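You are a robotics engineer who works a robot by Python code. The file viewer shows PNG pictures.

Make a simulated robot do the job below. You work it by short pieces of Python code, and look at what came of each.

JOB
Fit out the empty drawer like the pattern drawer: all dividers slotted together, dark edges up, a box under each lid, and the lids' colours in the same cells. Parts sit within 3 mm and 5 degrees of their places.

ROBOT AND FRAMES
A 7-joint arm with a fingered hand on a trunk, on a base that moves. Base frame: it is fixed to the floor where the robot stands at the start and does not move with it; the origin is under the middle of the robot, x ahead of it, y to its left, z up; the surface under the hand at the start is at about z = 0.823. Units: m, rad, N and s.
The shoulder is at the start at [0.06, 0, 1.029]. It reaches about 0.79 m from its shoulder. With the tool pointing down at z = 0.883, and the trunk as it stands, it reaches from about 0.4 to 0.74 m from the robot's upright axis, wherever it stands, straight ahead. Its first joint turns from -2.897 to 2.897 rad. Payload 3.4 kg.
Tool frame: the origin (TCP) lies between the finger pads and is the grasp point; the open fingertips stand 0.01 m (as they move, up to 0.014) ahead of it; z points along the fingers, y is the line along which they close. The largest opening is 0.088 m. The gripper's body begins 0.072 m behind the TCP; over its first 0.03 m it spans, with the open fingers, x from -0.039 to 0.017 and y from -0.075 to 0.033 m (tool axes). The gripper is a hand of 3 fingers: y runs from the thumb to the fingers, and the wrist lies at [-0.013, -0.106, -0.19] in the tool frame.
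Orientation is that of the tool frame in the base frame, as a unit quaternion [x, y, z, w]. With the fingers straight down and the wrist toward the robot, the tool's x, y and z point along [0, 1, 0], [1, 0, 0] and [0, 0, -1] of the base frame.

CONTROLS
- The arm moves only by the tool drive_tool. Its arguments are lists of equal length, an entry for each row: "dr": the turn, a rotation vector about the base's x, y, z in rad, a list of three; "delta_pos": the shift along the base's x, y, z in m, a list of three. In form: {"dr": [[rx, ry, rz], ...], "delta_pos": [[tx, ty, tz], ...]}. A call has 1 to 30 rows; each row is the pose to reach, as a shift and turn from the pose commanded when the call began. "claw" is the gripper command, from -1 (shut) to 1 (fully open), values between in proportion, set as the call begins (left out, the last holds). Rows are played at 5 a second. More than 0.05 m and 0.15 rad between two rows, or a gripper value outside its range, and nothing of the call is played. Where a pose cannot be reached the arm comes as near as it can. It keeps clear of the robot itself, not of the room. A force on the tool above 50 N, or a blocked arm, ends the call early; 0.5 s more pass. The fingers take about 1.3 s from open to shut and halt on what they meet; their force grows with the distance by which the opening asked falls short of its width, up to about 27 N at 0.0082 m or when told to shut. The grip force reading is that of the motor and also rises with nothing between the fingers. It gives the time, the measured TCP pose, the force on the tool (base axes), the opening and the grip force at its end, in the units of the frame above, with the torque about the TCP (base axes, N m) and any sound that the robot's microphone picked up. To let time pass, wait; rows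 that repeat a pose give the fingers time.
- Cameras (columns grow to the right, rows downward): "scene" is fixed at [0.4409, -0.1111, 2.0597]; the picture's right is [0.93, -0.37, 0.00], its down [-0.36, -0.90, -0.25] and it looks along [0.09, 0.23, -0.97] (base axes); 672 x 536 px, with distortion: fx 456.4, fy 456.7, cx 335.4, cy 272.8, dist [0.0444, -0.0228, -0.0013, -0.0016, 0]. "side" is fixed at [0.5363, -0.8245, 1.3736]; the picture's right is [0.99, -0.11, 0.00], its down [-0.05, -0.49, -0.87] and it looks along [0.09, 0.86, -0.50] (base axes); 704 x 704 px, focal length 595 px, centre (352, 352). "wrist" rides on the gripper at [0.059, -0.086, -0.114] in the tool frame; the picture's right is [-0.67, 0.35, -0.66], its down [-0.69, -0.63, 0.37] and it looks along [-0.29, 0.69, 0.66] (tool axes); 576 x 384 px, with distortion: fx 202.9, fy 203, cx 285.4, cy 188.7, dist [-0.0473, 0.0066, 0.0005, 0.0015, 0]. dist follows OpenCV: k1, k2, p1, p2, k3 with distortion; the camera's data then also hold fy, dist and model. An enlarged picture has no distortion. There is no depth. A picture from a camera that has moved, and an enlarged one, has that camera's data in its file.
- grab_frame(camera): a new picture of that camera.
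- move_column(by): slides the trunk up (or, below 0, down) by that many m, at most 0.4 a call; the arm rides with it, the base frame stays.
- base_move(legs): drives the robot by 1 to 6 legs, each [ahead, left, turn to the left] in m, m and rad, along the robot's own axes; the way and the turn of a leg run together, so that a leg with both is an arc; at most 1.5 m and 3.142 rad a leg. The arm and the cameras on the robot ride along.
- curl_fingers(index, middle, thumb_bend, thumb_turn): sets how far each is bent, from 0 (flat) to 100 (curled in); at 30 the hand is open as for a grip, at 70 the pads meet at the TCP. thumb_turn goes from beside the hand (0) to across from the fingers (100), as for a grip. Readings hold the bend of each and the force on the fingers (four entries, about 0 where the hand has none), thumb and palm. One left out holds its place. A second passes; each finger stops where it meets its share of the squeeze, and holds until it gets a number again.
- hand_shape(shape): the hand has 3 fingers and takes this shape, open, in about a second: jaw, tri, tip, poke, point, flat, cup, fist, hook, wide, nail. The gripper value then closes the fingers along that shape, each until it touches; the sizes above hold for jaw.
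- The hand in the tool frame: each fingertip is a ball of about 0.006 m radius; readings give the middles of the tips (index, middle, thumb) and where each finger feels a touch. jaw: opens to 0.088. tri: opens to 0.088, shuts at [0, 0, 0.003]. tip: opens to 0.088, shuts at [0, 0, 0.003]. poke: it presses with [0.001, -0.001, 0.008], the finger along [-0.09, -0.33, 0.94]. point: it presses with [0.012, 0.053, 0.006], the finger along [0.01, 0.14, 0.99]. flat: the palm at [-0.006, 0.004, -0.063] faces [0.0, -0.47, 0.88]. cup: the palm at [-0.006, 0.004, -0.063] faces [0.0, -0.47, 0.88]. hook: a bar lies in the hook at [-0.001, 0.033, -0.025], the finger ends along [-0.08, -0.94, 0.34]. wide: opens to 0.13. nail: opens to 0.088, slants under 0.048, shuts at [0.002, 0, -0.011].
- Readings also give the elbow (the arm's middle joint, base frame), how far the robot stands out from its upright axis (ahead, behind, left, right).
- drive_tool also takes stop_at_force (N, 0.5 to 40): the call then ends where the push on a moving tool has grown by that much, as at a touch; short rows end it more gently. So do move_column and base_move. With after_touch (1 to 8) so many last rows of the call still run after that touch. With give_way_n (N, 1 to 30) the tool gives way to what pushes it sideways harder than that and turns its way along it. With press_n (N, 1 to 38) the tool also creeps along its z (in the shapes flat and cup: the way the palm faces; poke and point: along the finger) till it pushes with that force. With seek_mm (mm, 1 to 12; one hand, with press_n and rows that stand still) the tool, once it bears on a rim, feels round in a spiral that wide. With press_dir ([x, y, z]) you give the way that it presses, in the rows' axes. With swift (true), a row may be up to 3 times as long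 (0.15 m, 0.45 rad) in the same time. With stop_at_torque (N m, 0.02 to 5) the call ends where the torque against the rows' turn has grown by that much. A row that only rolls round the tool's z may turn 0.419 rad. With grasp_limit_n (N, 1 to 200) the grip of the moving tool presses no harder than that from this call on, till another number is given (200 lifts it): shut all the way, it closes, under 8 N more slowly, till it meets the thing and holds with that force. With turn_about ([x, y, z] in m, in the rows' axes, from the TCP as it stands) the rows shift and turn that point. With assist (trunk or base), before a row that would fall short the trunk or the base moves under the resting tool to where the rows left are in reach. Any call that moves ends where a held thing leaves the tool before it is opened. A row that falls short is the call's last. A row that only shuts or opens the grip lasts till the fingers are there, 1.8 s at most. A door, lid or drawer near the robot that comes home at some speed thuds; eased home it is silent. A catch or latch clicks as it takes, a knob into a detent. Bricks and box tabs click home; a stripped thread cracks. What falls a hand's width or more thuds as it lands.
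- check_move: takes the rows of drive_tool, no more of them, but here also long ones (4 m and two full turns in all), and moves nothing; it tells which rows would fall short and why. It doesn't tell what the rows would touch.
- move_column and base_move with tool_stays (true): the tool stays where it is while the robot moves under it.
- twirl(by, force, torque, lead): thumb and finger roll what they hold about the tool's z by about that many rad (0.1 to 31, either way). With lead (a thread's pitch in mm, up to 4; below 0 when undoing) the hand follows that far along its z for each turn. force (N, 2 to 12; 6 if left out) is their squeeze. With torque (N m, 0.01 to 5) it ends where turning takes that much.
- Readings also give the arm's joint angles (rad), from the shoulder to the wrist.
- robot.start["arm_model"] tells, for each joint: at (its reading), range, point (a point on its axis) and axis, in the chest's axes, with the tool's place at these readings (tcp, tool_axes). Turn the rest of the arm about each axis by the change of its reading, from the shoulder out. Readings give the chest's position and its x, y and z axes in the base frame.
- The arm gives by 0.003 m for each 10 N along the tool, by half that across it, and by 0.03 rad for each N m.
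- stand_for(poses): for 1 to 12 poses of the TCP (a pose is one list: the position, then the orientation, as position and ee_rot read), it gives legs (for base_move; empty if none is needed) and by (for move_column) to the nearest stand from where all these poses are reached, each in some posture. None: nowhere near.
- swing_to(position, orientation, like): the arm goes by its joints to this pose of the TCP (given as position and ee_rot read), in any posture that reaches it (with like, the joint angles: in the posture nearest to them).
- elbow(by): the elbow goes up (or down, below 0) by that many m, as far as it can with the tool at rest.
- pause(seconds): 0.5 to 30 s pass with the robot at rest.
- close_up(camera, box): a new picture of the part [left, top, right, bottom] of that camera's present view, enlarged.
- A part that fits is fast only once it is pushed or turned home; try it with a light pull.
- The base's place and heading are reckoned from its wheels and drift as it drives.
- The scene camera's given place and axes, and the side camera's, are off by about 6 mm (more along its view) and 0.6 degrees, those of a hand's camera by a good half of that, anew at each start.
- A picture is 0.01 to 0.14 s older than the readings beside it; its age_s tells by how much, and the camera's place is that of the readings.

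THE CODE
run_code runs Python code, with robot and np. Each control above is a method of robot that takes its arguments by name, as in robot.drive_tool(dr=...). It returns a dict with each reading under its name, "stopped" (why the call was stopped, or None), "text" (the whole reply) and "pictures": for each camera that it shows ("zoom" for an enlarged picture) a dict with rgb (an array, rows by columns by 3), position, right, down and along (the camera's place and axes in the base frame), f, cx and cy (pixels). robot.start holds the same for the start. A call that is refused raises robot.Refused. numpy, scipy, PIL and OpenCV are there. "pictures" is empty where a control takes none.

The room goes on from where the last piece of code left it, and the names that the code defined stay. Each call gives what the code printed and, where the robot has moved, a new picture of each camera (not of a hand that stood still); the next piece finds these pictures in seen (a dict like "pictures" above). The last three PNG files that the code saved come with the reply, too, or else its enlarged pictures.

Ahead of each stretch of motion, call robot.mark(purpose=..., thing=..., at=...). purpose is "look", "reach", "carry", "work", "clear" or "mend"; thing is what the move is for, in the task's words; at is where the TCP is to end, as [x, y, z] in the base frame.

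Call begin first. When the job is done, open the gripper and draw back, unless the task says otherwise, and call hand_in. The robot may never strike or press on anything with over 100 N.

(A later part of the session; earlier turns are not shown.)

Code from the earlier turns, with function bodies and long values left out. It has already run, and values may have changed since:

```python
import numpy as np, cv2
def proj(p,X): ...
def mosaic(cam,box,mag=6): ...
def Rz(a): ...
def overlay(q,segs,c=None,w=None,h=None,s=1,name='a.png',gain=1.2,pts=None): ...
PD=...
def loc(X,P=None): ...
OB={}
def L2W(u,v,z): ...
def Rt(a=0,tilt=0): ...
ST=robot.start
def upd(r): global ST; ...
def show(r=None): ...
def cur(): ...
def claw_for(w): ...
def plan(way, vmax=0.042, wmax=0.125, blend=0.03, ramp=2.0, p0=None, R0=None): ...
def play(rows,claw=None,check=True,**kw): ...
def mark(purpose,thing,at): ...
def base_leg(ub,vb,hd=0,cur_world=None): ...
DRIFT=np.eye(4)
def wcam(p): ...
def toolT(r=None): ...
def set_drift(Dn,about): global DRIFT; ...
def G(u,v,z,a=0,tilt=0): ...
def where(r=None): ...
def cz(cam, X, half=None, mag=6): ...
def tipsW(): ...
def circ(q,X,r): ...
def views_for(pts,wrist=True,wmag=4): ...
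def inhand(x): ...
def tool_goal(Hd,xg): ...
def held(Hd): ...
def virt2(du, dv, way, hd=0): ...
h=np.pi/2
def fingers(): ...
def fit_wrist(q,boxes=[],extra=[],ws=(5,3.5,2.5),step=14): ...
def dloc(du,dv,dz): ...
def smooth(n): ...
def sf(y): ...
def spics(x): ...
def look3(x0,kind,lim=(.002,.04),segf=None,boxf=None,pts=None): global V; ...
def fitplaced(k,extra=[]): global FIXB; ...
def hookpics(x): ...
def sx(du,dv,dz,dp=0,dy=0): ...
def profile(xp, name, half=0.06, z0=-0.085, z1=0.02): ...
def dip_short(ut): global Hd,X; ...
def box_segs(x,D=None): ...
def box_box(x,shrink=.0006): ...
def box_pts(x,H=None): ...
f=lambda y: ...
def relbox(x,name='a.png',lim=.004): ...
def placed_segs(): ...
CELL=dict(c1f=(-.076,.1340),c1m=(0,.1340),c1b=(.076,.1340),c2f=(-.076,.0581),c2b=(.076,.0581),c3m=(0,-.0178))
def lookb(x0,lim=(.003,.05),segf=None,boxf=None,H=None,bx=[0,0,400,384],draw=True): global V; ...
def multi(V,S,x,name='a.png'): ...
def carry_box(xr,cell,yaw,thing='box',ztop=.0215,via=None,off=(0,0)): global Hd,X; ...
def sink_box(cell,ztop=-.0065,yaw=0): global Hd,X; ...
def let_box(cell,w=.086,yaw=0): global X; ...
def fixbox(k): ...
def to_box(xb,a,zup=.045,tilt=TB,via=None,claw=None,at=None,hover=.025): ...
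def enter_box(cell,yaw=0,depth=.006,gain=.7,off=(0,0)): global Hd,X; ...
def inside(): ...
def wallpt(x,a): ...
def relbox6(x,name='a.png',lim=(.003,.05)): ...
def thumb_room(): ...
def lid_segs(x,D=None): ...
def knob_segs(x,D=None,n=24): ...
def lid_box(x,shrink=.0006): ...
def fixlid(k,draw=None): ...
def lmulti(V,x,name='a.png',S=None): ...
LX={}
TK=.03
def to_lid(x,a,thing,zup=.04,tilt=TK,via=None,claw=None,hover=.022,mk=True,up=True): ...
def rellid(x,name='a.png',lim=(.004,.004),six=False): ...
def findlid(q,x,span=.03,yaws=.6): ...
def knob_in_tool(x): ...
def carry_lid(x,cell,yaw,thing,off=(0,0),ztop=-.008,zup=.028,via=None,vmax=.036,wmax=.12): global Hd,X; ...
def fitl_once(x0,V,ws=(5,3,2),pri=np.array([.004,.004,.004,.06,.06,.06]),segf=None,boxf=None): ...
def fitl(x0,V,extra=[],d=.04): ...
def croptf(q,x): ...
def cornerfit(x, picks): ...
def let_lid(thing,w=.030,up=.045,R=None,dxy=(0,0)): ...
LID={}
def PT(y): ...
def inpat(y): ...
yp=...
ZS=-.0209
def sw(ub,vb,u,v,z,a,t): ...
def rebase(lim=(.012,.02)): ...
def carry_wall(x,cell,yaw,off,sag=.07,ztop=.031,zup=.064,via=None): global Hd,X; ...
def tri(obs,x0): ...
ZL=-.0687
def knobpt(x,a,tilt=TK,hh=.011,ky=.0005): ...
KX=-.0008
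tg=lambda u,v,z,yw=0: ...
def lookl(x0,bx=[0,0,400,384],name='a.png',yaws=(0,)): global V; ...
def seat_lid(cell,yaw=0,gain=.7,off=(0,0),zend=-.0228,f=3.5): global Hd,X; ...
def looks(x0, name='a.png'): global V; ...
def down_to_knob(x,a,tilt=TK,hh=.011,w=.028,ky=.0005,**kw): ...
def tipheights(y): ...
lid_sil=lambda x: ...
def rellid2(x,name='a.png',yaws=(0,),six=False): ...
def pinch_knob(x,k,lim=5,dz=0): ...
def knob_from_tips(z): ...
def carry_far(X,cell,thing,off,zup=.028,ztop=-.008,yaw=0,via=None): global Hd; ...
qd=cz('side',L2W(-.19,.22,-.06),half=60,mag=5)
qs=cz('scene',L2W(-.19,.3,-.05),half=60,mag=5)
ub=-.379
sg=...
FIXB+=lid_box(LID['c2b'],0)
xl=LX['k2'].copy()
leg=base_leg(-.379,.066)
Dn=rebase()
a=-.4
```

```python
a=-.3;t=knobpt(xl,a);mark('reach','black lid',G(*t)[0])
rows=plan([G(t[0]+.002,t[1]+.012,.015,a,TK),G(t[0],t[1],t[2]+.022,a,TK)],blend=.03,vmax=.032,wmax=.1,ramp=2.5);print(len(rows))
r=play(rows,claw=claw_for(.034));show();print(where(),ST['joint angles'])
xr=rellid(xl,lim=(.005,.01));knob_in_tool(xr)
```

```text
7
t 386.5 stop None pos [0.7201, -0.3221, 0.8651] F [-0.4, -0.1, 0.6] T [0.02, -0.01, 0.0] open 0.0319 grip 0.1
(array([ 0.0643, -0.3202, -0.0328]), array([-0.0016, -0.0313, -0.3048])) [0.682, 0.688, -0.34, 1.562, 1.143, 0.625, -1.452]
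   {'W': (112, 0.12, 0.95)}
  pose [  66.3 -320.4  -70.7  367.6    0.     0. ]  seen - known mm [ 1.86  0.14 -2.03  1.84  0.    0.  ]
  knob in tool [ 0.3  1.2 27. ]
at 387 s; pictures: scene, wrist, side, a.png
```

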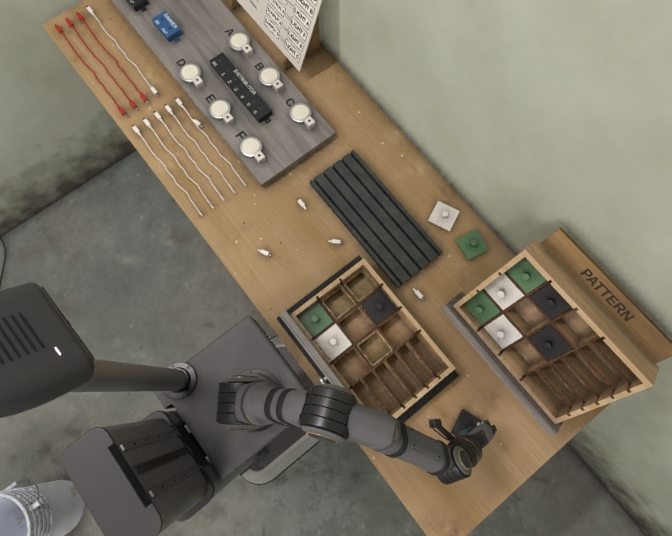

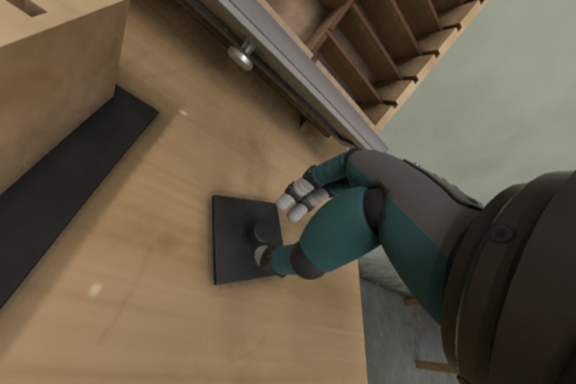

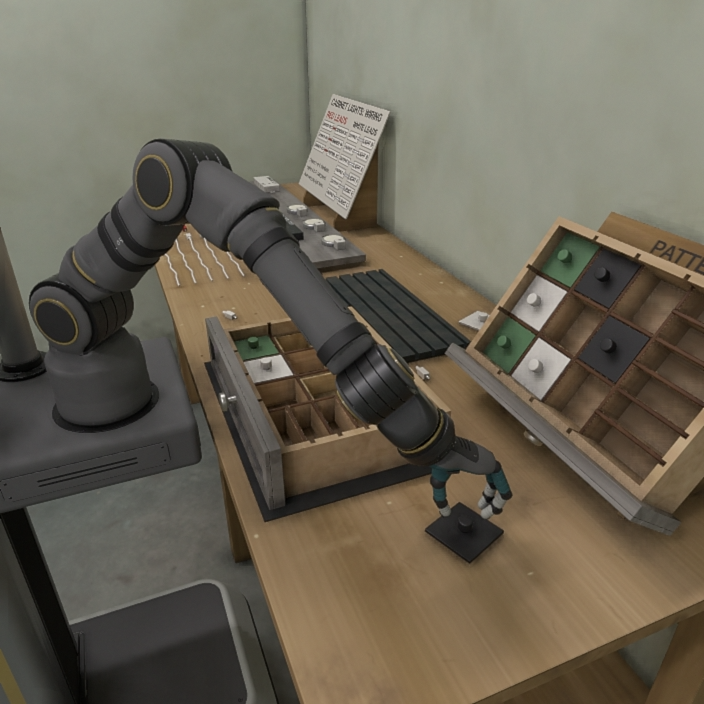

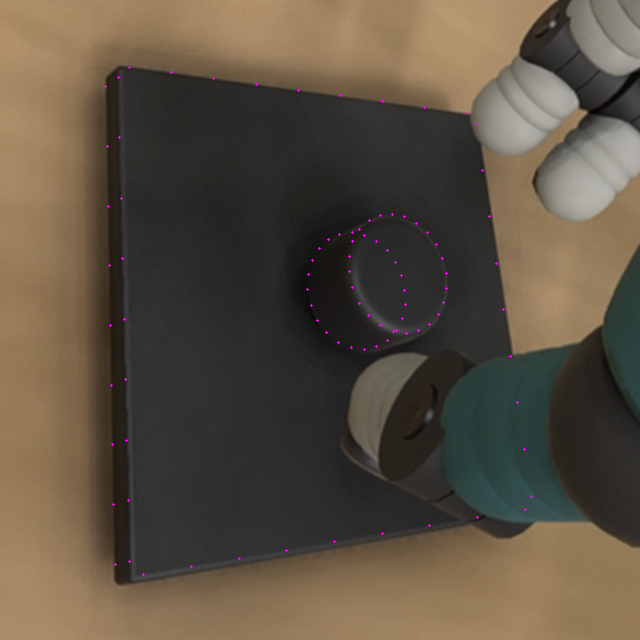

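```python
qw=wcam(mosaic('wrist',[120,110,400,384],mag=3.5));V={'W':qw}
lmulti(V,xr,'b.png')
y,sc,inf=fitl_once(xl,V,ws=(8,4,2),pri=np.array([.003,.003,.002,.05,.001,.001]),segf=lid_sil);print(np.round(y*1000,1),sc,inf);knob_in_tool(y)
y2,sc,inf=fitl_once(xr,V,ws=(6,3,2),pri=np.array([.003,.003,.002,.05,.001,.001]),segf=lid_sil);print(np.round(y2*1000,1),sc,inf);knob_in_tool(y2)
lmulti(V,y2,'b.png')
tc=(DRIFT@toolT())[:3,3];qs=cz('side',tc-[0,0,.015],mag=6);c=proj(qs,tc-[0,0,.015])[0]
overlay(qs,[s for P in tipsW() for s in circ(qs,P,.006)]+[(s[0],s[1]) for s in knob_segs(xl)],c=c,w=500,h=420,s=2.2,name='a.png',gain=1.4)
```

```text
[  65.1 -319.9  -68.9  367.6    7.1   -0.2] 75.75082054787168 {'W': (79, 0.07)}
  knob in tool [ 0.4 -0.  25.1]
[  65.1 -319.9  -68.9  367.6    7.    -0.2] 75.89492714557167 {'W': (79, 0.07)}
  knob in tool [ 0.4 -0.  25.1]
at 387 s; pictures: b.png, a.png
```

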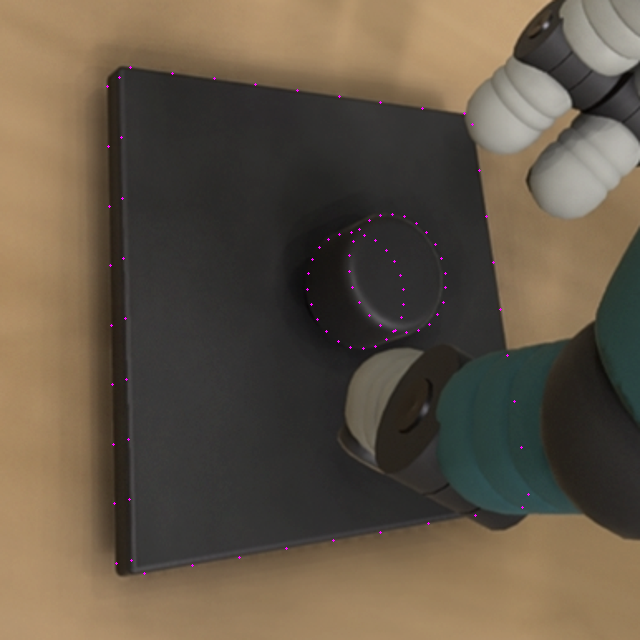

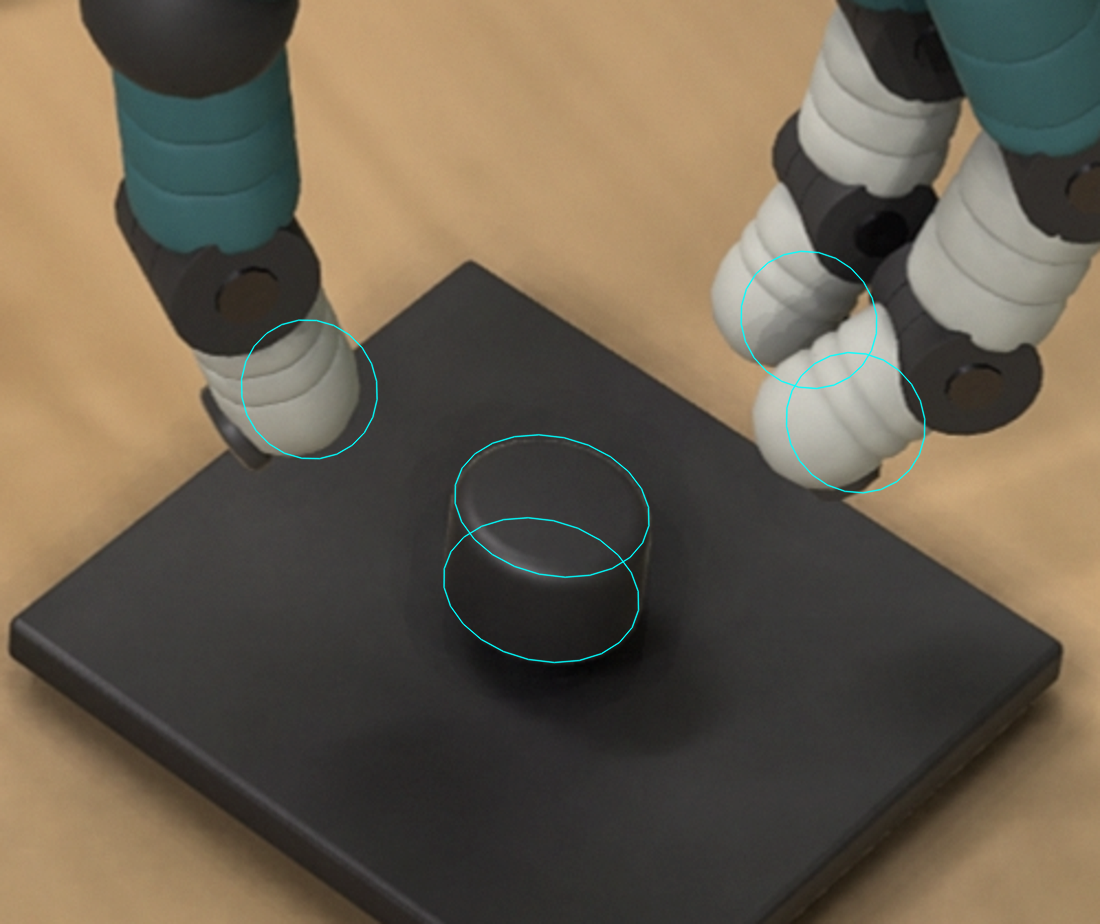

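```python
xr=np.array([.0658,-.3201,-.0697,.3676,0,0])
def down_to_knob(x,a,tilt=TK,hh=.011,w=.028,ky=.0005,**kw):
    t=knobpt(x,a,tilt,hh,ky);z=where()[0][2]
    r=play(plan([G(t[0],t[1],z-.003,a,tilt),G(*t,a,tilt)],vmax=.009,blend=.004,ramp=1.5),claw=None if w is None else claw_for(w),**kw);show();print(where());fingers()
    k=knob_in_tool(x);tipheights(x);return k
def pinch_knob(x,k,lim=5,dz=0):
    Rm=cur()[1].as_matrix();ex=k[0]-KX;d=Rm@np.array([ex if abs(ex)>.0007 else 0,0,0])
    r=play([np.r_[d,0,0,0],np.r_[d+[0,0,dz/2],0,0,0]]+[np.r_[d+[0,0,dz],0,0,0]]*2,claw=-1,check=False,grasp_limit_n=lim);show();fingers()
    y=np.r_[knob_from_tips(x[2]),x[3:]];knob_in_tool(y);tipheights(y)
    return rellid2(y,yaws=(0,-.05,.05))
k=down_to_knob(xr,a,stop_at_force=2.5)
if abs(k[0]-KX)<.0025 and abs(k[1])<.004 and abs(k[2]-.003)<.002: xr2=pinch_knob(xr,k)
```

```text
t 388.2 stop None pos [0.7204, -0.3214, 0.8425] F [0.7, 0.5, 0.0] T [0.02, -0.03, 0.0] open 0.0289 grip 0.1
(array([ 0.0648, -0.3196, -0.0554]), array([-0.008 , -0.0261, -0.2963]))
  tips [[0.0053, 0.0197, 0.0028], [-0.0082, 0.0205, 0.0029], [-0.0002, -0.02, 0.0017]] touch None forces [0.0, 0.0, 0.0, 0.0, 0.0, 0.0] bend [57.0, 57.0, 56.0, 100.0]
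  knob in tool [-0.1  1.1  3.3]
  tips above plate [12.  12.  12.1] from axis [19.4 21.  21.1]
t 389.9 stop None pos [0.7204, -0.3214, 0.8422] F [-0.4, 0.4, 0.4] T [0.0, -0.03, -0.02] open 0.0136 grip 4.9
  tips [[0.0056, 0.0105, 0.0027], [-0.0099, 0.0087, 0.0033], [0.0, -0.0141, 0.0024]] touch [[0.0034, 0.0079, 0.0037], [-0.0079, 0.0057, 0.0029], [0.0003, -0.0082, 0.0016]] forces [2.0, 1.8, 0.0, 0.0, 3.8, 0.0] bend [66.0, 67.0, 63.0, 100.0]
  knob in tool [-1.  -0.9  3. ]
  tips above plate [11.6 11.  11.2] from axis [13.2 13.1 13.2]
  pose [  63.8 -321.6  -68.4  377.3    0.     0. ] change [ 0.2 -1.3  1.3  9.7  0.   0. ] [(84, [0.0, 0.0]), (76, [0.0, 2.1]), (75, [-1.0, 2.5]), (75, [-1.0, 2.5])]
at 390 s; pictures: scene, wrist, side, a.png
```

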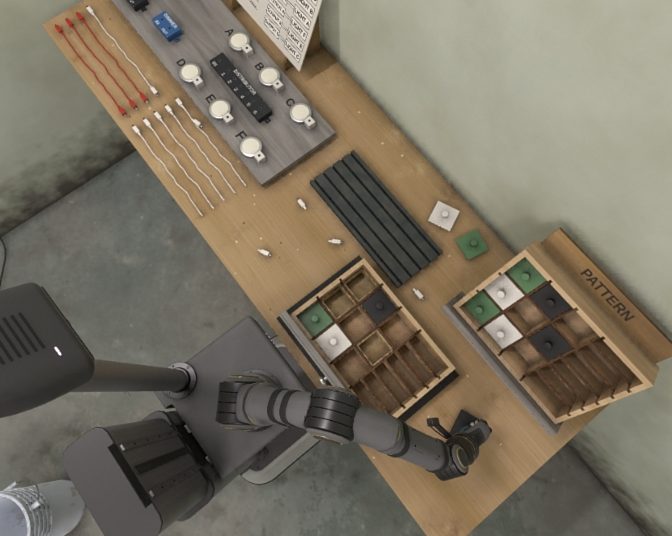

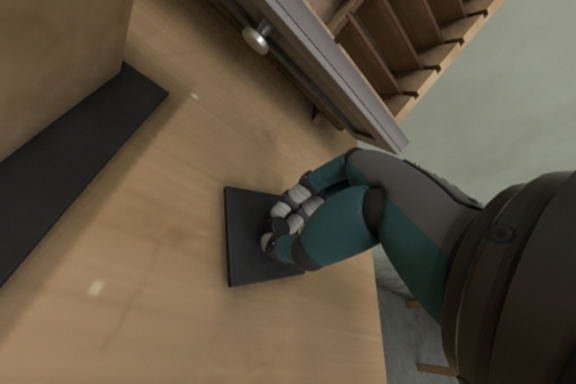

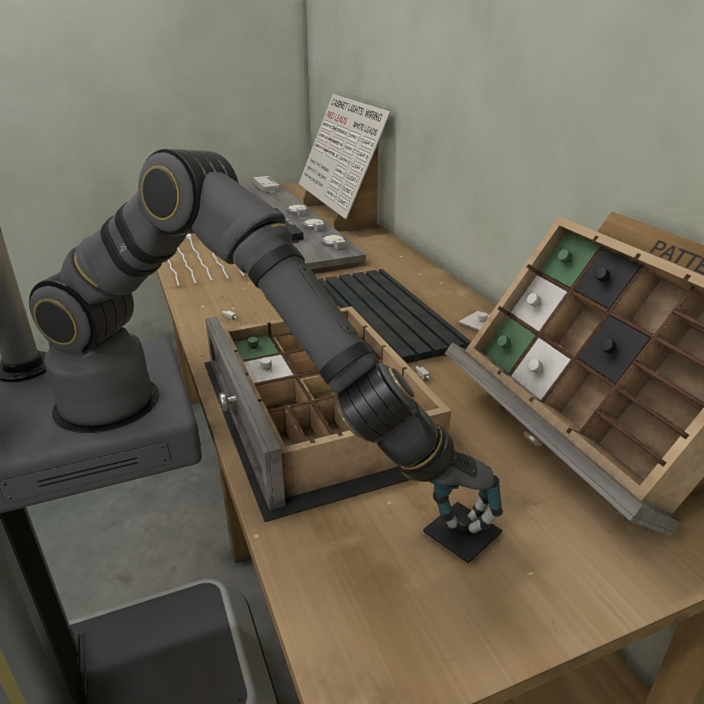

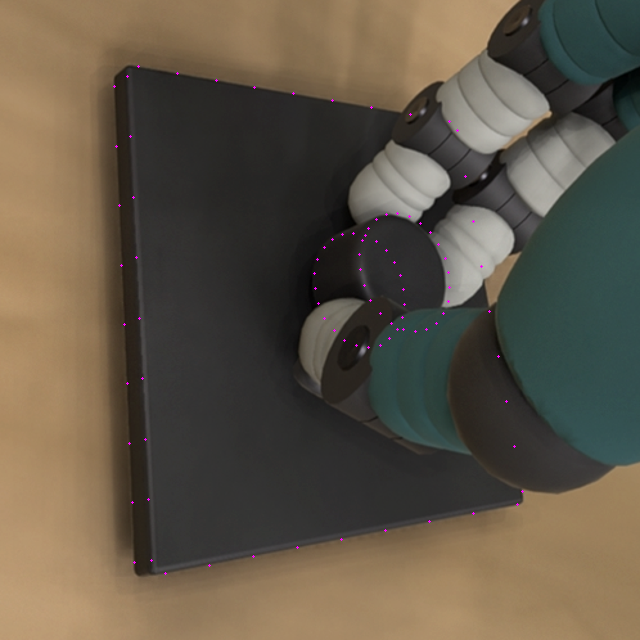

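```python
X=xr2.copy();X[2]=-.069;Hd=inhand(X);p0,R0=cur()
tg=lambda u,v,z,yw:tool_goal(Hd,np.array([u,v,z,yw,0,0]))
mark('carry','black lid',tg(*CELL['c3m'],ZS,h)[0])
way=[(p0+np.array(dloc(0,.005,.098))[:3],R0),tg(0,-.0178,.028,h),tg(0,-.0178,-.009,h)]
rows=plan(way,blend=[.05,.02],vmax=.036,wmax=.12,ramp=3);print(len(rows))
path=np.array([loc((DRIFT@np.r_[p0+r_[:3],1])[:3])-[0,0,.0225] for r_ in rows]);print(np.round(path,3).tolist())
assert path[(path[:,1]>-.24)&(path[:,1]<-.04),2].min()>.012
r=play(rows);show();print(where(),ST['joint angles']);fingers();print(np.round(held(Hd)*1000,1))
X=lookl(held(Hd),yaws=(0,-.06,.06))
```

```text
16
[[0.065, -0.319, -0.072], [0.065, -0.318, -0.055], [0.065, -0.317, -0.025], [0.062, -0.303, 0.007], [0.056, -0.274, 0.019], [0.049, -0.244, 0.02], [0.043, -0.215, 0.019], [0.036, -0.185, 0.019], [0.029, -0.156, 0.019], [0.023, -0.126, 0.019], [0.016, -0.096, 0.019], [0.01, -0.067, 0.019], [0.003, -0.037, 0.019], [-0.001, -0.017, 0.005], [-0.002, -0.016, -0.012], [-0.002, -0.016, -0.018]]
t 393.6 stop None pos [0.5715, -0.0471, 0.9015] F [-0.3, 0.9, 0.4] T [0.0, -0.02, 0.01] open 0.014 grip 5.3
(array([-0.001 , -0.0145,  0.0036]), array([ 0.0054, -0.0244,  0.8972])) [0.468, 0.122, -0.14, 2.227, 0.883, 0.958, -2.089]
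  tips [[0.0056, 0.0105, 0.0027], [-0.0088, 0.009, 0.0035], [0.0008, -0.0134, 0.0019]] touch [[0.0034, 0.0081, 0.0031], [-0.0059, 0.006, 0.003], [0.0, -0.0089, 0.0019]] forces [2.5, 2.3, 0.1, 0.1, 4.2, 0.0] bend [66.0, 67.0, 62.0, 100.0]
[   0.5  -16.1   -9.7 1570.8    1.     3.6]
  wrist n 753 med 0.32 inl 0.84 corr [ 0.0043  0.1646  0.2706 -1.0618 -0.0331 -0.2196]
  pose [  -0.4  -16.6   -7.6 1555.3   31.2    8.8] [106, 88, 65, 60, 42, 41] {'S': (16, 0.42), 'D': (98, 0.36), 'W': (55, 0.14)}
at 394 s; pictures: scene, wrist, side, a.png
```

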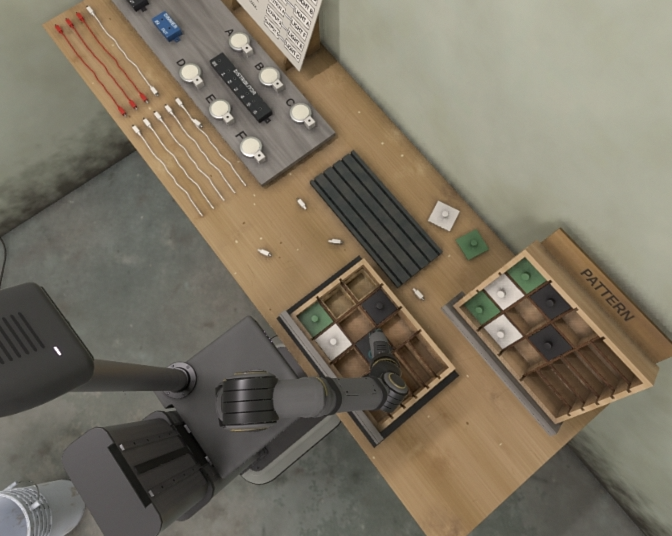

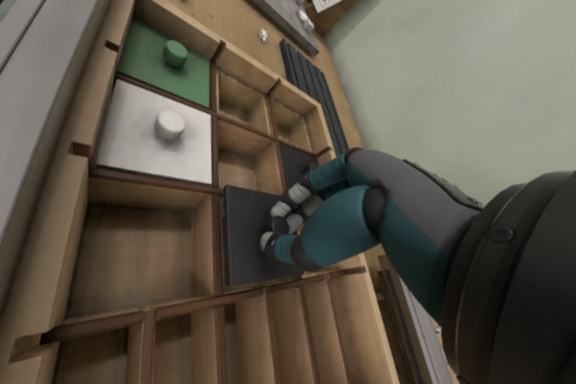

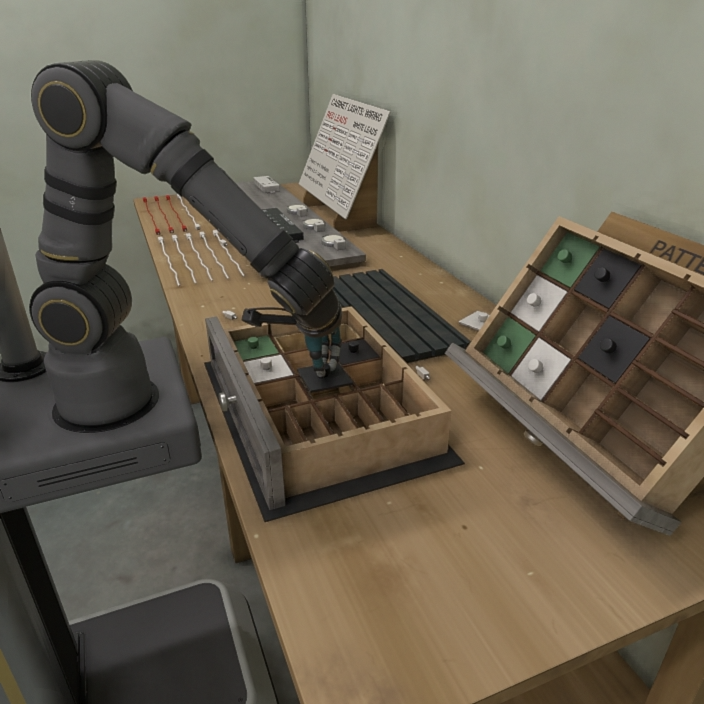

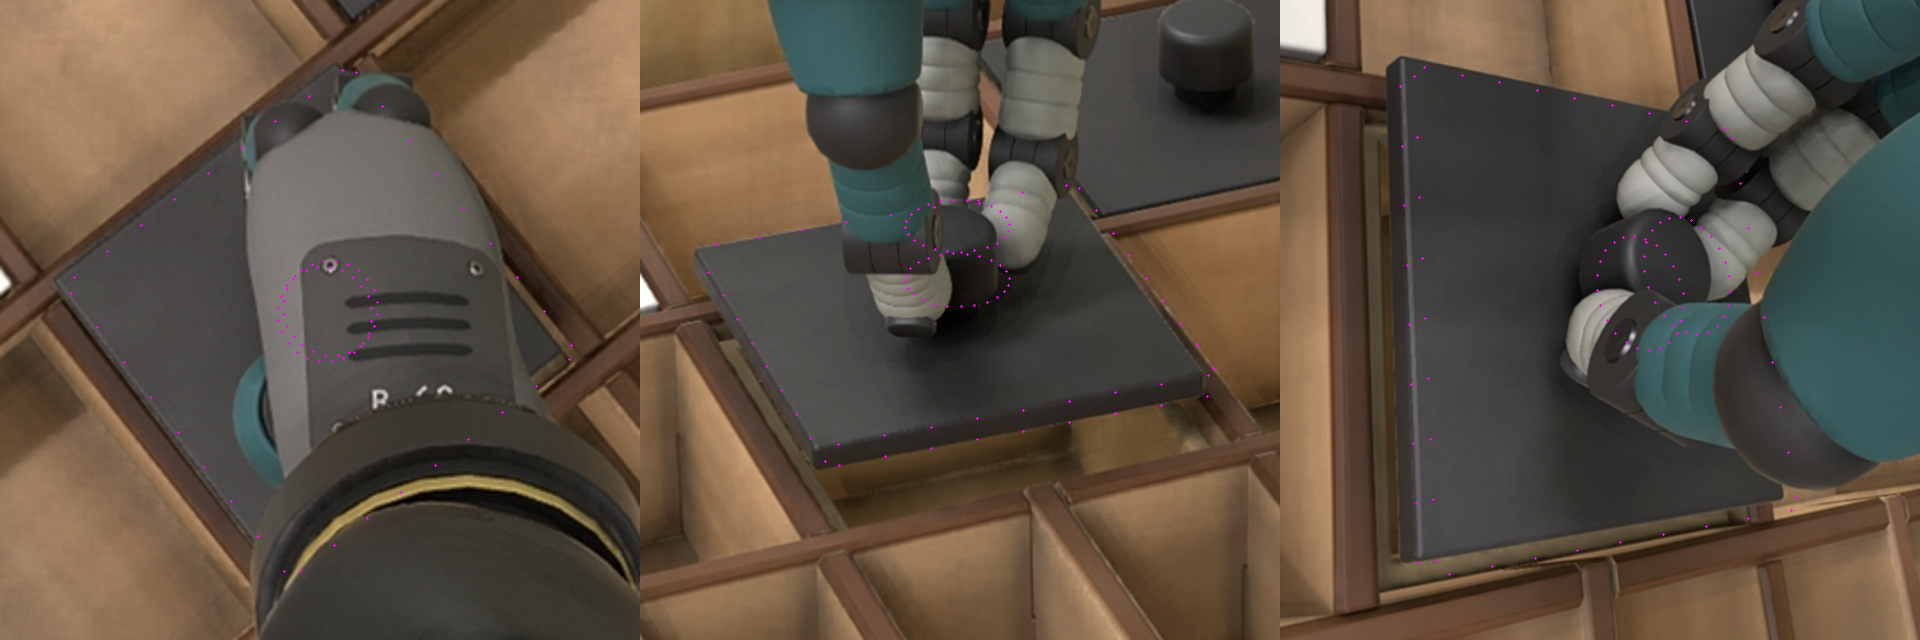

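```python
y=cornerfit(X,[(55,283,0),(339,64,0),(564,355,0),(694,250,0),(814,446,0),(816,469,-.0045),(1204,373,0),(1204,396,-.0045),(1400,57,0),(1386,66,-.0045),(1419,559,0),(1402,561,-.0045),(1782,494,0)]);print(np.round(y*1000,1))
y2,sc,inf=fitl_once(y,V,ws=(2.5,2),segf=lid_sil);print(np.round(y2*1000,1),sc,inf);lmulti(V,y2)
```

```text
corner res px [-1. -4. -2. -1. -2. -4.  1. -1.  1. -0. -1.  0. -1.  1. -1.  1.  0. -1. -1.  2.  1.  0. -1.  1.  3.  4.]
[  -2.   -14.7   -8.9 1551.5   27.3   14.4]
[  -2.   -14.7   -8.8 1555.3   24.5   10.1] 123.14132942646572 {'S': (47, 0.41), 'D': (70, 0.28), 'W': (78, 0.21)}
at 394 s; pictures: a.png
```

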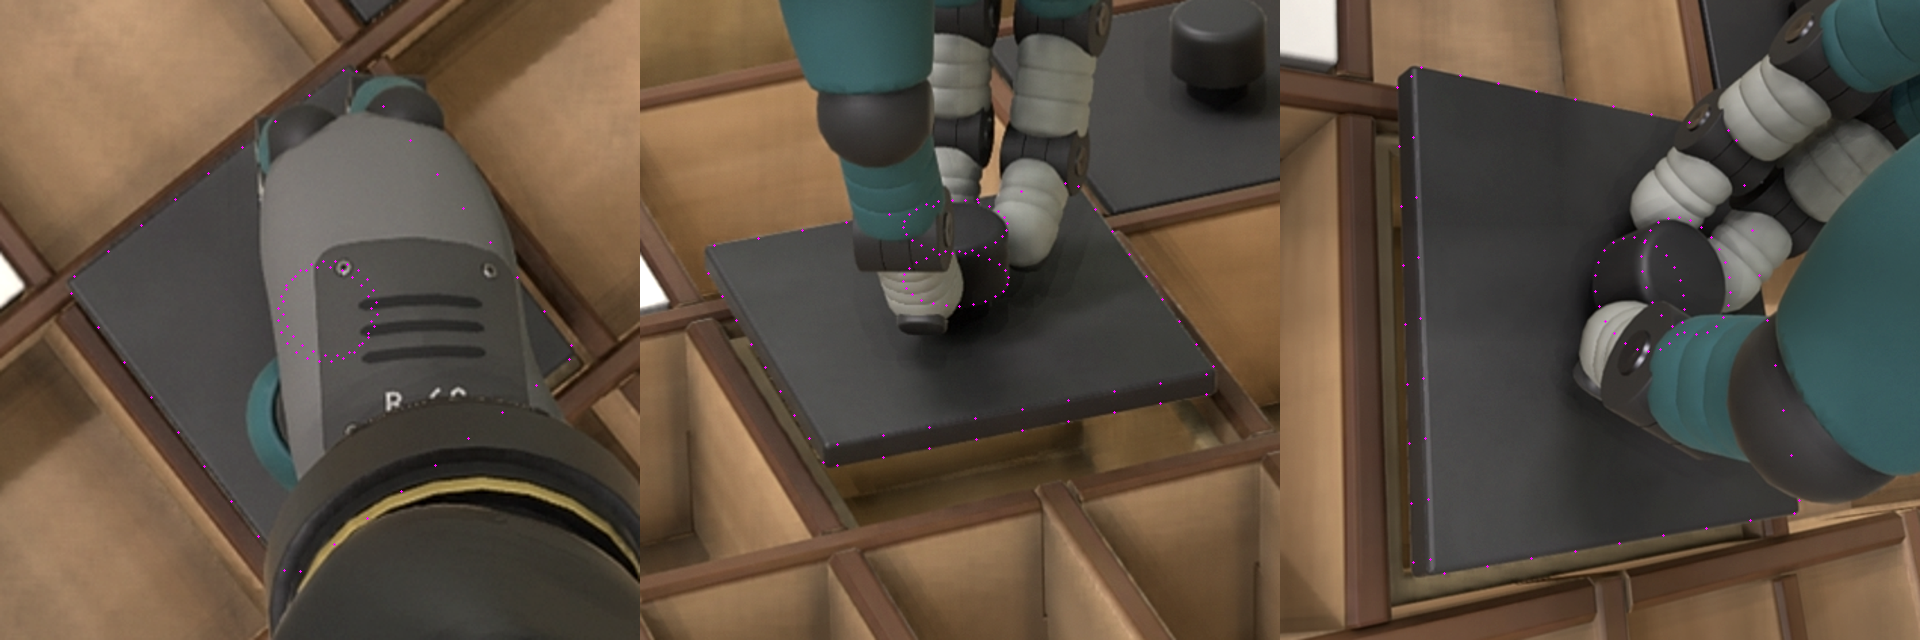

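```python
X=(y+y2)/2
seat_lid('c3m',yaw=h-.007)
def drawl(x,name='a.png'):
    global V
    V=views_for(box_pts(x,.004),wrist=False)
    V['W']=fit_wrist(wcam(mosaic('wrist',[0,0,400,384],mag=4)),lid_box(x,-.004),extra=placed_segs());lmulti(V,x,name)
X=np.r_[-.0001,-.0177,ZS,h-.007,0,0];drawl(X)
```

```text
t 395.5 stop None pos [0.5738, -0.0512, 0.8897] F [0.2, 1.3, 1.8] T [0.04, 0.0, 0.0] open 0.0141 grip 5.0
  tips [[0.0056, 0.0105, 0.0027], [-0.0088, 0.009, 0.0035], [0.0008, -0.0134, 0.0019]] touch [[0.0035, 0.0077, 0.0025], [-0.0067, 0.0052, 0.0031], [0.0006, -0.0093, 0.0021]] forces [2.7, 2.6, 0.0, 0.1, 4.5, 0.0] bend [66.0, 67.0, 62.0, 100.0]
  predicted [  -0.7  -19.2  -20.6 1561.7    8.8    5.2]
  wrist n 751 med 0.37 inl 0.85 corr [ 0.0375  0.0179  0.0573 -0.2735  0.2008 -0.1989]
at 395 s; pictures: scene, wrist, side, a.png
```

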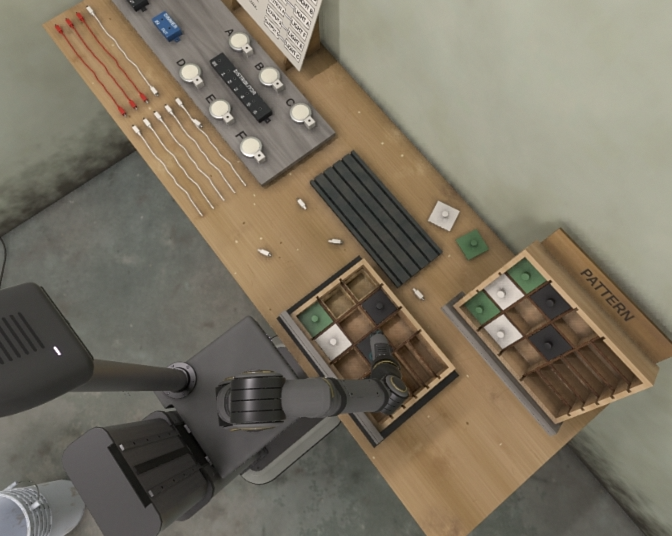

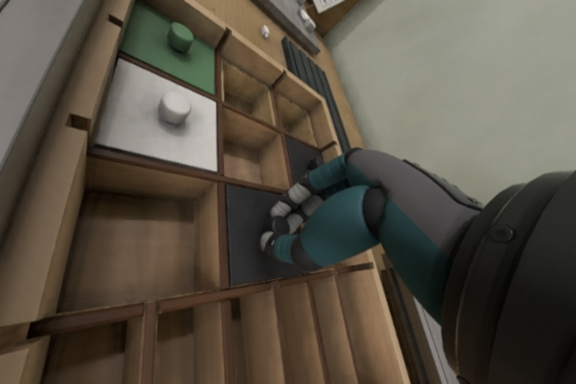

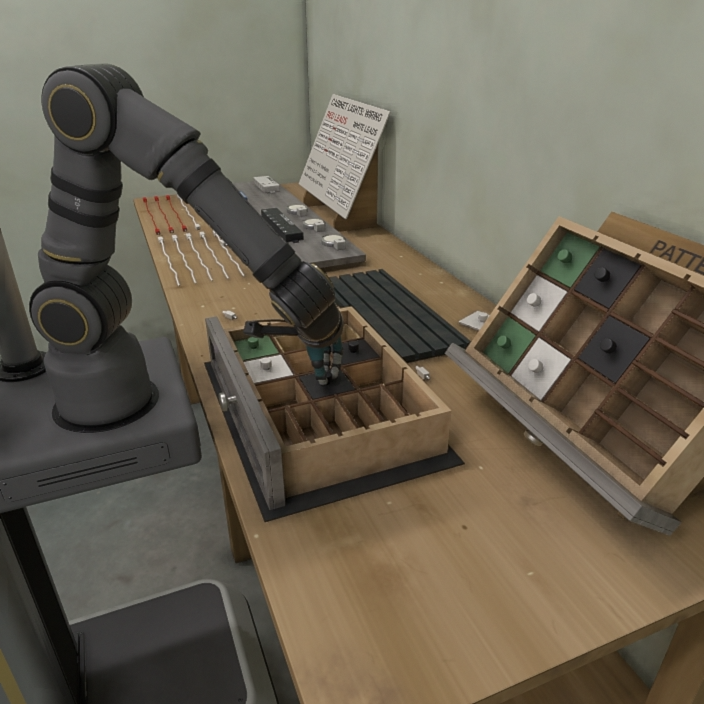

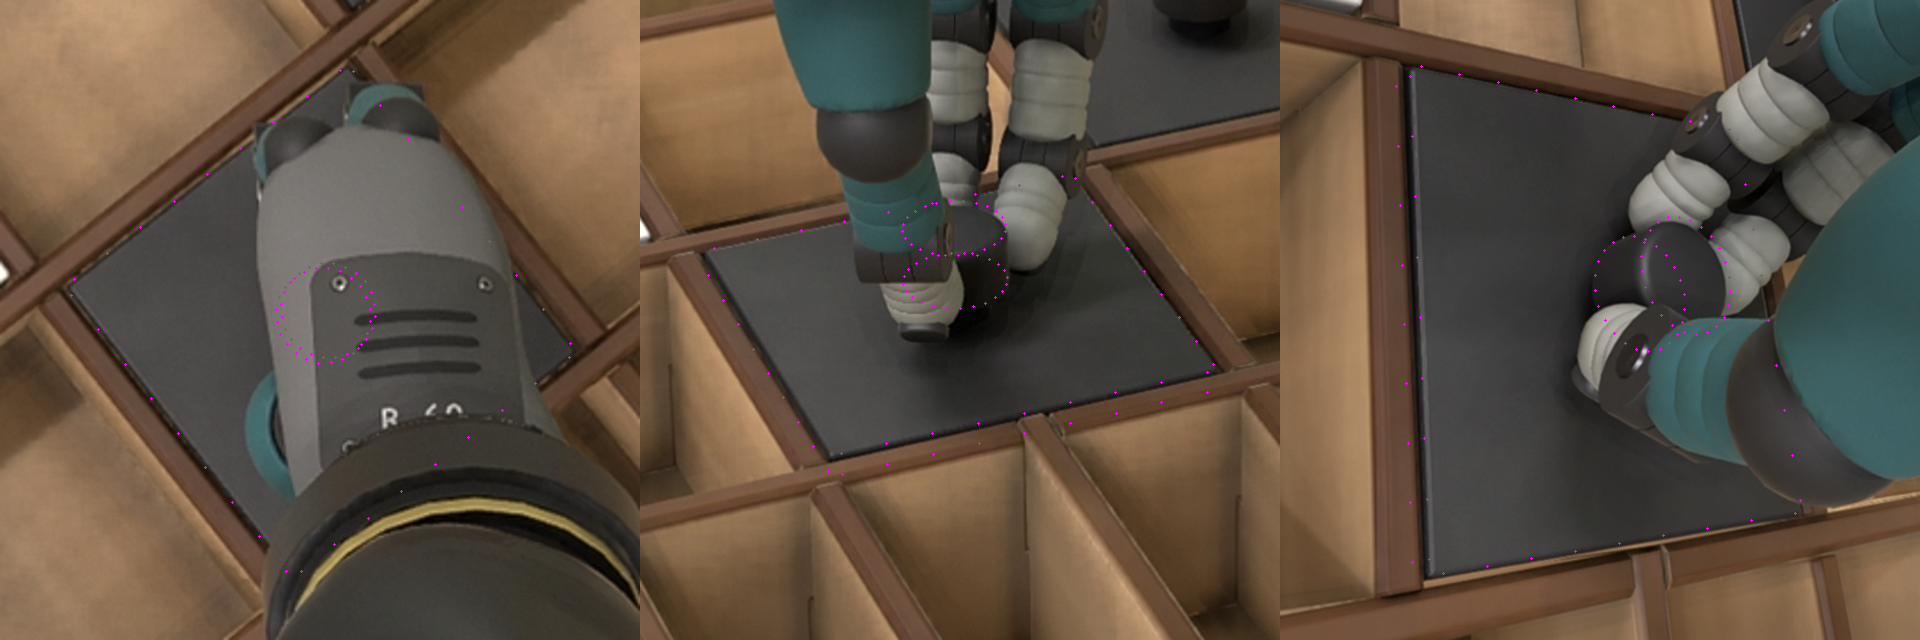

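```python
LID['c3m']=X.copy();FIXB+=lid_box(X,0)
for nm,p in dict(front_left_top=(-.123,.181,0),back_left_top=(.123,.181,0),back_left_bot=(.123,.181,-.076),front_left_bot=(-.123,.181,-.076),panel_top=(-.143,.195,.02),panel_top2=(-.123,.195,.02),panel_bot=(-.143,.195,-.076)).items():
    print(nm,np.round(loc((PT(yp)@np.r_[L2W(*p),1])[:3]),3))
q=cz('scene',L2W(.38,0,-.03),half=50,mag=6)
overlay(q,[(L2W(.2,v,-.0759),L2W(.47,v,-.0759)) for v in(0,-.02,-.04)],s=1.4,name='a.png')
for a_ in(-.06,-.15):
    Rl=Rz(-PD['yaw'])@Rt(a_,.26).as_matrix();t=knobpt(LX['g1'],a_,.26,.0118,-.001)
    print(a_,[np.round(t+Rl@p,3).tolist() for p in([-.024,.045,-.027],[-.039,0,-.09],[-.055,-.06,-.13],[-.06,-.106,-.19])], round(sw(-.379,.065,*t,a_,.26),3))
```

```text
front_left_top [ 0.219 -0.059  0.01 ]
back_left_top [ 0.36  -0.059  0.211]
back_left_bot [ 0.422 -0.059  0.167]
front_left_bot [ 0.281 -0.059 -0.034]
panel_top [ 0.191 -0.045  0.005]
panel_top2 [ 0.202 -0.045  0.021]
panel_bot [ 0.27  -0.045 -0.05 ]
-0.06 [[0.438, 0.011, -0.016], [0.378, -0.0, 0.033], [0.309, -0.012, 0.056], [0.249, -0.014, 0.103]] 0.572
-0.15 [[0.436, 0.008, -0.016], [0.375, 0.002, 0.033], [0.305, -0.004, 0.056], [0.245, 0.0, 0.103]] 0.572
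at 395 s; pictures: a.png
```

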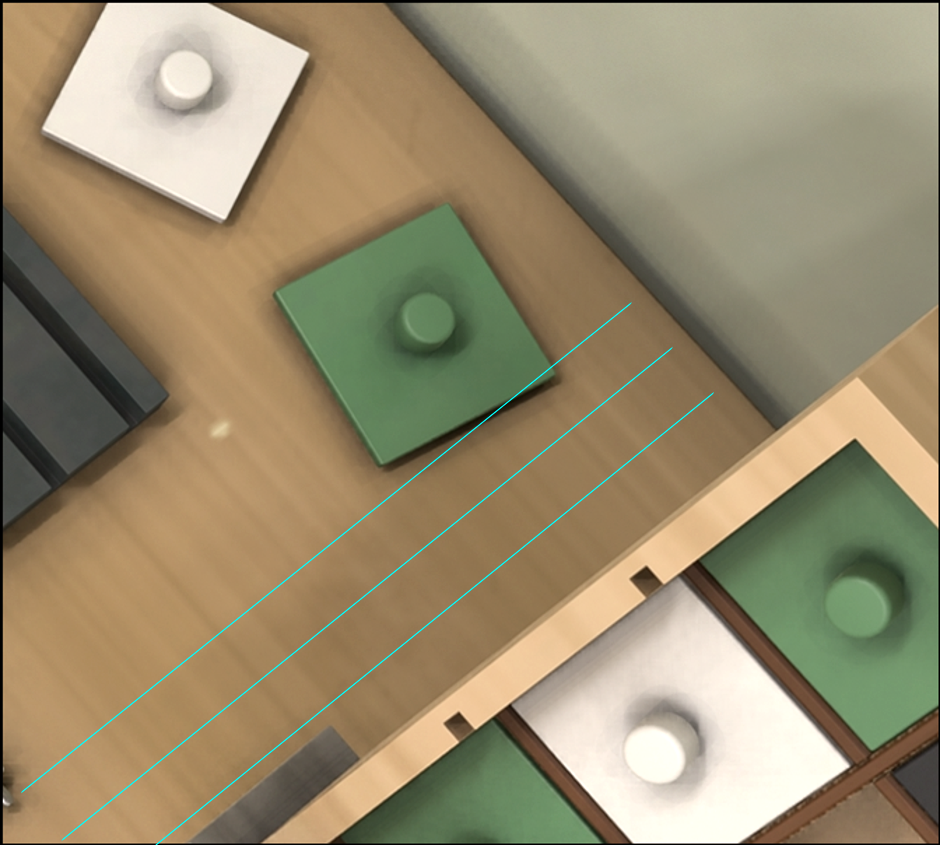

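```python
let_lid('black lid',w=.028,up=.045,dxy=(.02,.008))
xl=LX['g1'];a=-.10;TF=.26
t=knobpt(xl,a,TF,.0118,-.001);p0,R0=cur();mark('reach','green lid',G(*t)[0])
rows=plan([G(.2,.045,.04,.25,.17),G(t[0]-.04,t[1]+.006,.018,a,TF),G(t[0],t[1],t[2]+.021,a,TF)],blend=[.08,.04],vmax=.04,wmax=.135,ramp=2.5);print(len(rows))
r=play(rows);show();print(where(),ST['joint angles'])
xr=rellid2(xl+[0,0,.001,0,0,0],yaws=(0,));knob_in_tool(xr)
```

```text
t 397.4 stop None pos [0.5909, -0.0376, 0.9328] F [-0.1, 0.1, 0.1] T [0.0, 0.01, 0.02] open 0.0294 grip 0.0
(array([ 0.0203, -0.0109,  0.0349]), array([ 0.0041, -0.0435,  0.9053]))
13
t 401.2 stop None pos [0.9454, 0.116, 0.8636] F [-0.5, -0.5, 0.1] T [0.05, -0.02, 0.01] open 0.0295 grip 0.1
(array([ 0.4037,  0.0369, -0.0343]), array([-0.0054, -0.2673, -0.1016])) [-0.129, 1.335, -0.642, 0.565, 0.841, 0.447, -0.241]
  pose [ 404.4   36.9  -68.9 -186.4   -0.6    3.8] change [ 1.4  0.6 -1.2  0.1 -0.6  3.8] [(100, [0.0, 0.0]), (99, [0.7, -1.1]), (61, [-0.5, -4.6])]
  knob in tool [-0.1 -5.5 23. ]
at 401 s; pictures: scene, wrist, side, a.png
```

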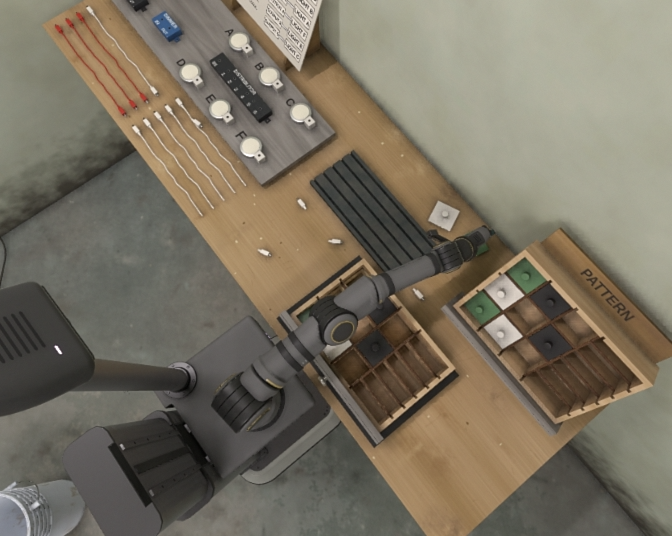

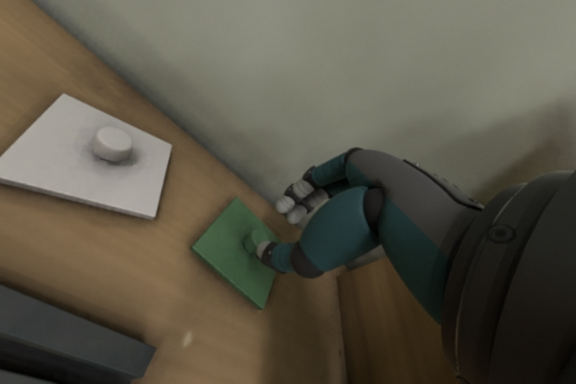

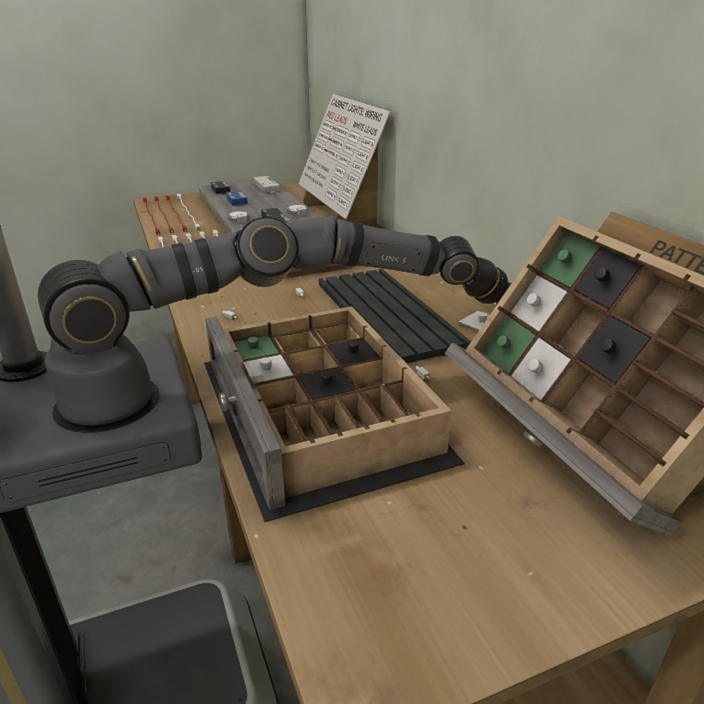

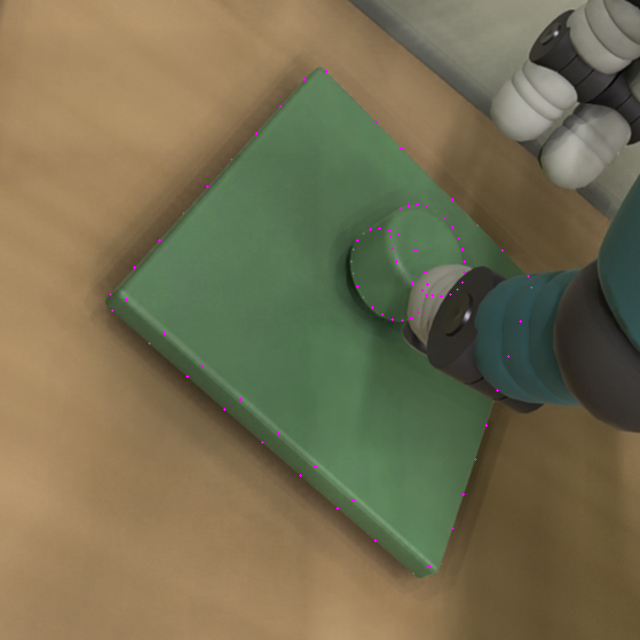

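```python
V={'W':wcam(mosaic('wrist',[150,120,380,350],mag=4))}
y=cornerfit(xr,[(322,68,0),(122,292,0),(109,303,-.0045),(438,566,0),(422,578,-.0045)]);print(np.round(y*1000,1))
y2,sc,inf=fitl_once(xr+[0,-.0005,0,0,0,0],V,ws=(4,2.5,2),pri=np.array([.003,.003,.0012,.05,.002,.002]));print(np.round(y2*1000,1),sc,inf);lmulti(V,y2)
print(knob_in_tool(y),knob_in_tool(y2))
```

```text
corner res px [ 0.  0.  1. -0. -1.  0.  1.  2. -1. -3.]
[ 405.6   35.8  -70.1 -187.7   -9.3    0.5]
[ 405.2   35.8  -70.2 -182.5    0.3   -7.4] 96.30834243596962 {'W': (145, 0.21)}
  knob in tool [-1.  -4.6 24.5]
  knob in tool [-1.1 -5.  24.4]
[-0.001  -0.0046  0.0245] [-0.0011 -0.005   0.0244]
at 401 s; pictures: a.png
```

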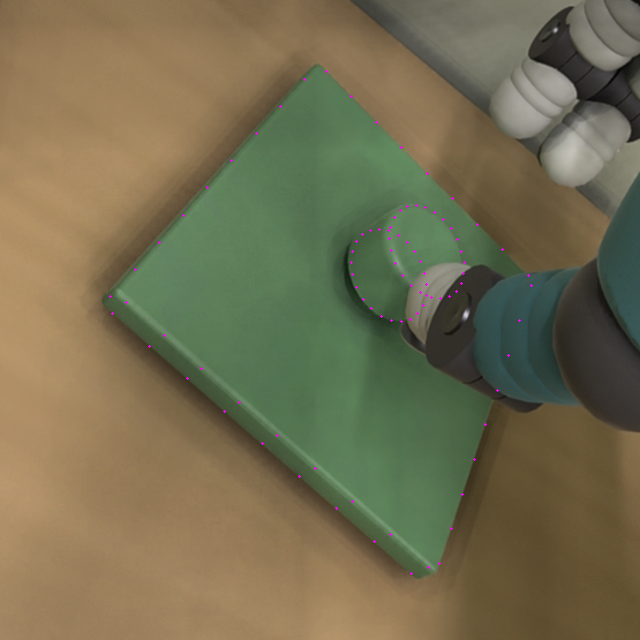

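```python
xr=np.array([.4050,.0360,-.0696,-.185,0,0])
k=down_to_knob(xr,a,TF+.005,.0118,.026,-.001,stop_at_force=2.5)
if abs(k[0]-KX)<.0025 and abs(k[1])<.004 and abs(k[2]-.003)<.0022: xr2=pinch_knob(xr,k,dz=-.0007)
```

```text
t 402.7 stop None pos [0.9471, 0.1167, 0.8452] F [0.6, 0.3, 0.1] T [-0.03, 0.0, -0.01] open 0.0282 grip 0.0
(array([ 0.4055,  0.0371, -0.0527]), array([-0.0162, -0.2628, -0.0987]))
  tips [[0.0048, 0.0196, 0.0024], [-0.0096, 0.0189, 0.0035], [0.0002, -0.0197, 0.0027]] touch None forces [0.0, 0.0, 0.1, 0.0, 0.1, 0.0] bend [58.0, 58.0, 57.0, 100.0]
  knob in tool [-1.1 -1.9  5.6]
  tips above plate [19.7 18.5  9.2] from axis [20.8 21.3 18. ]
at 403 s; pictures: scene, wrist, side
```

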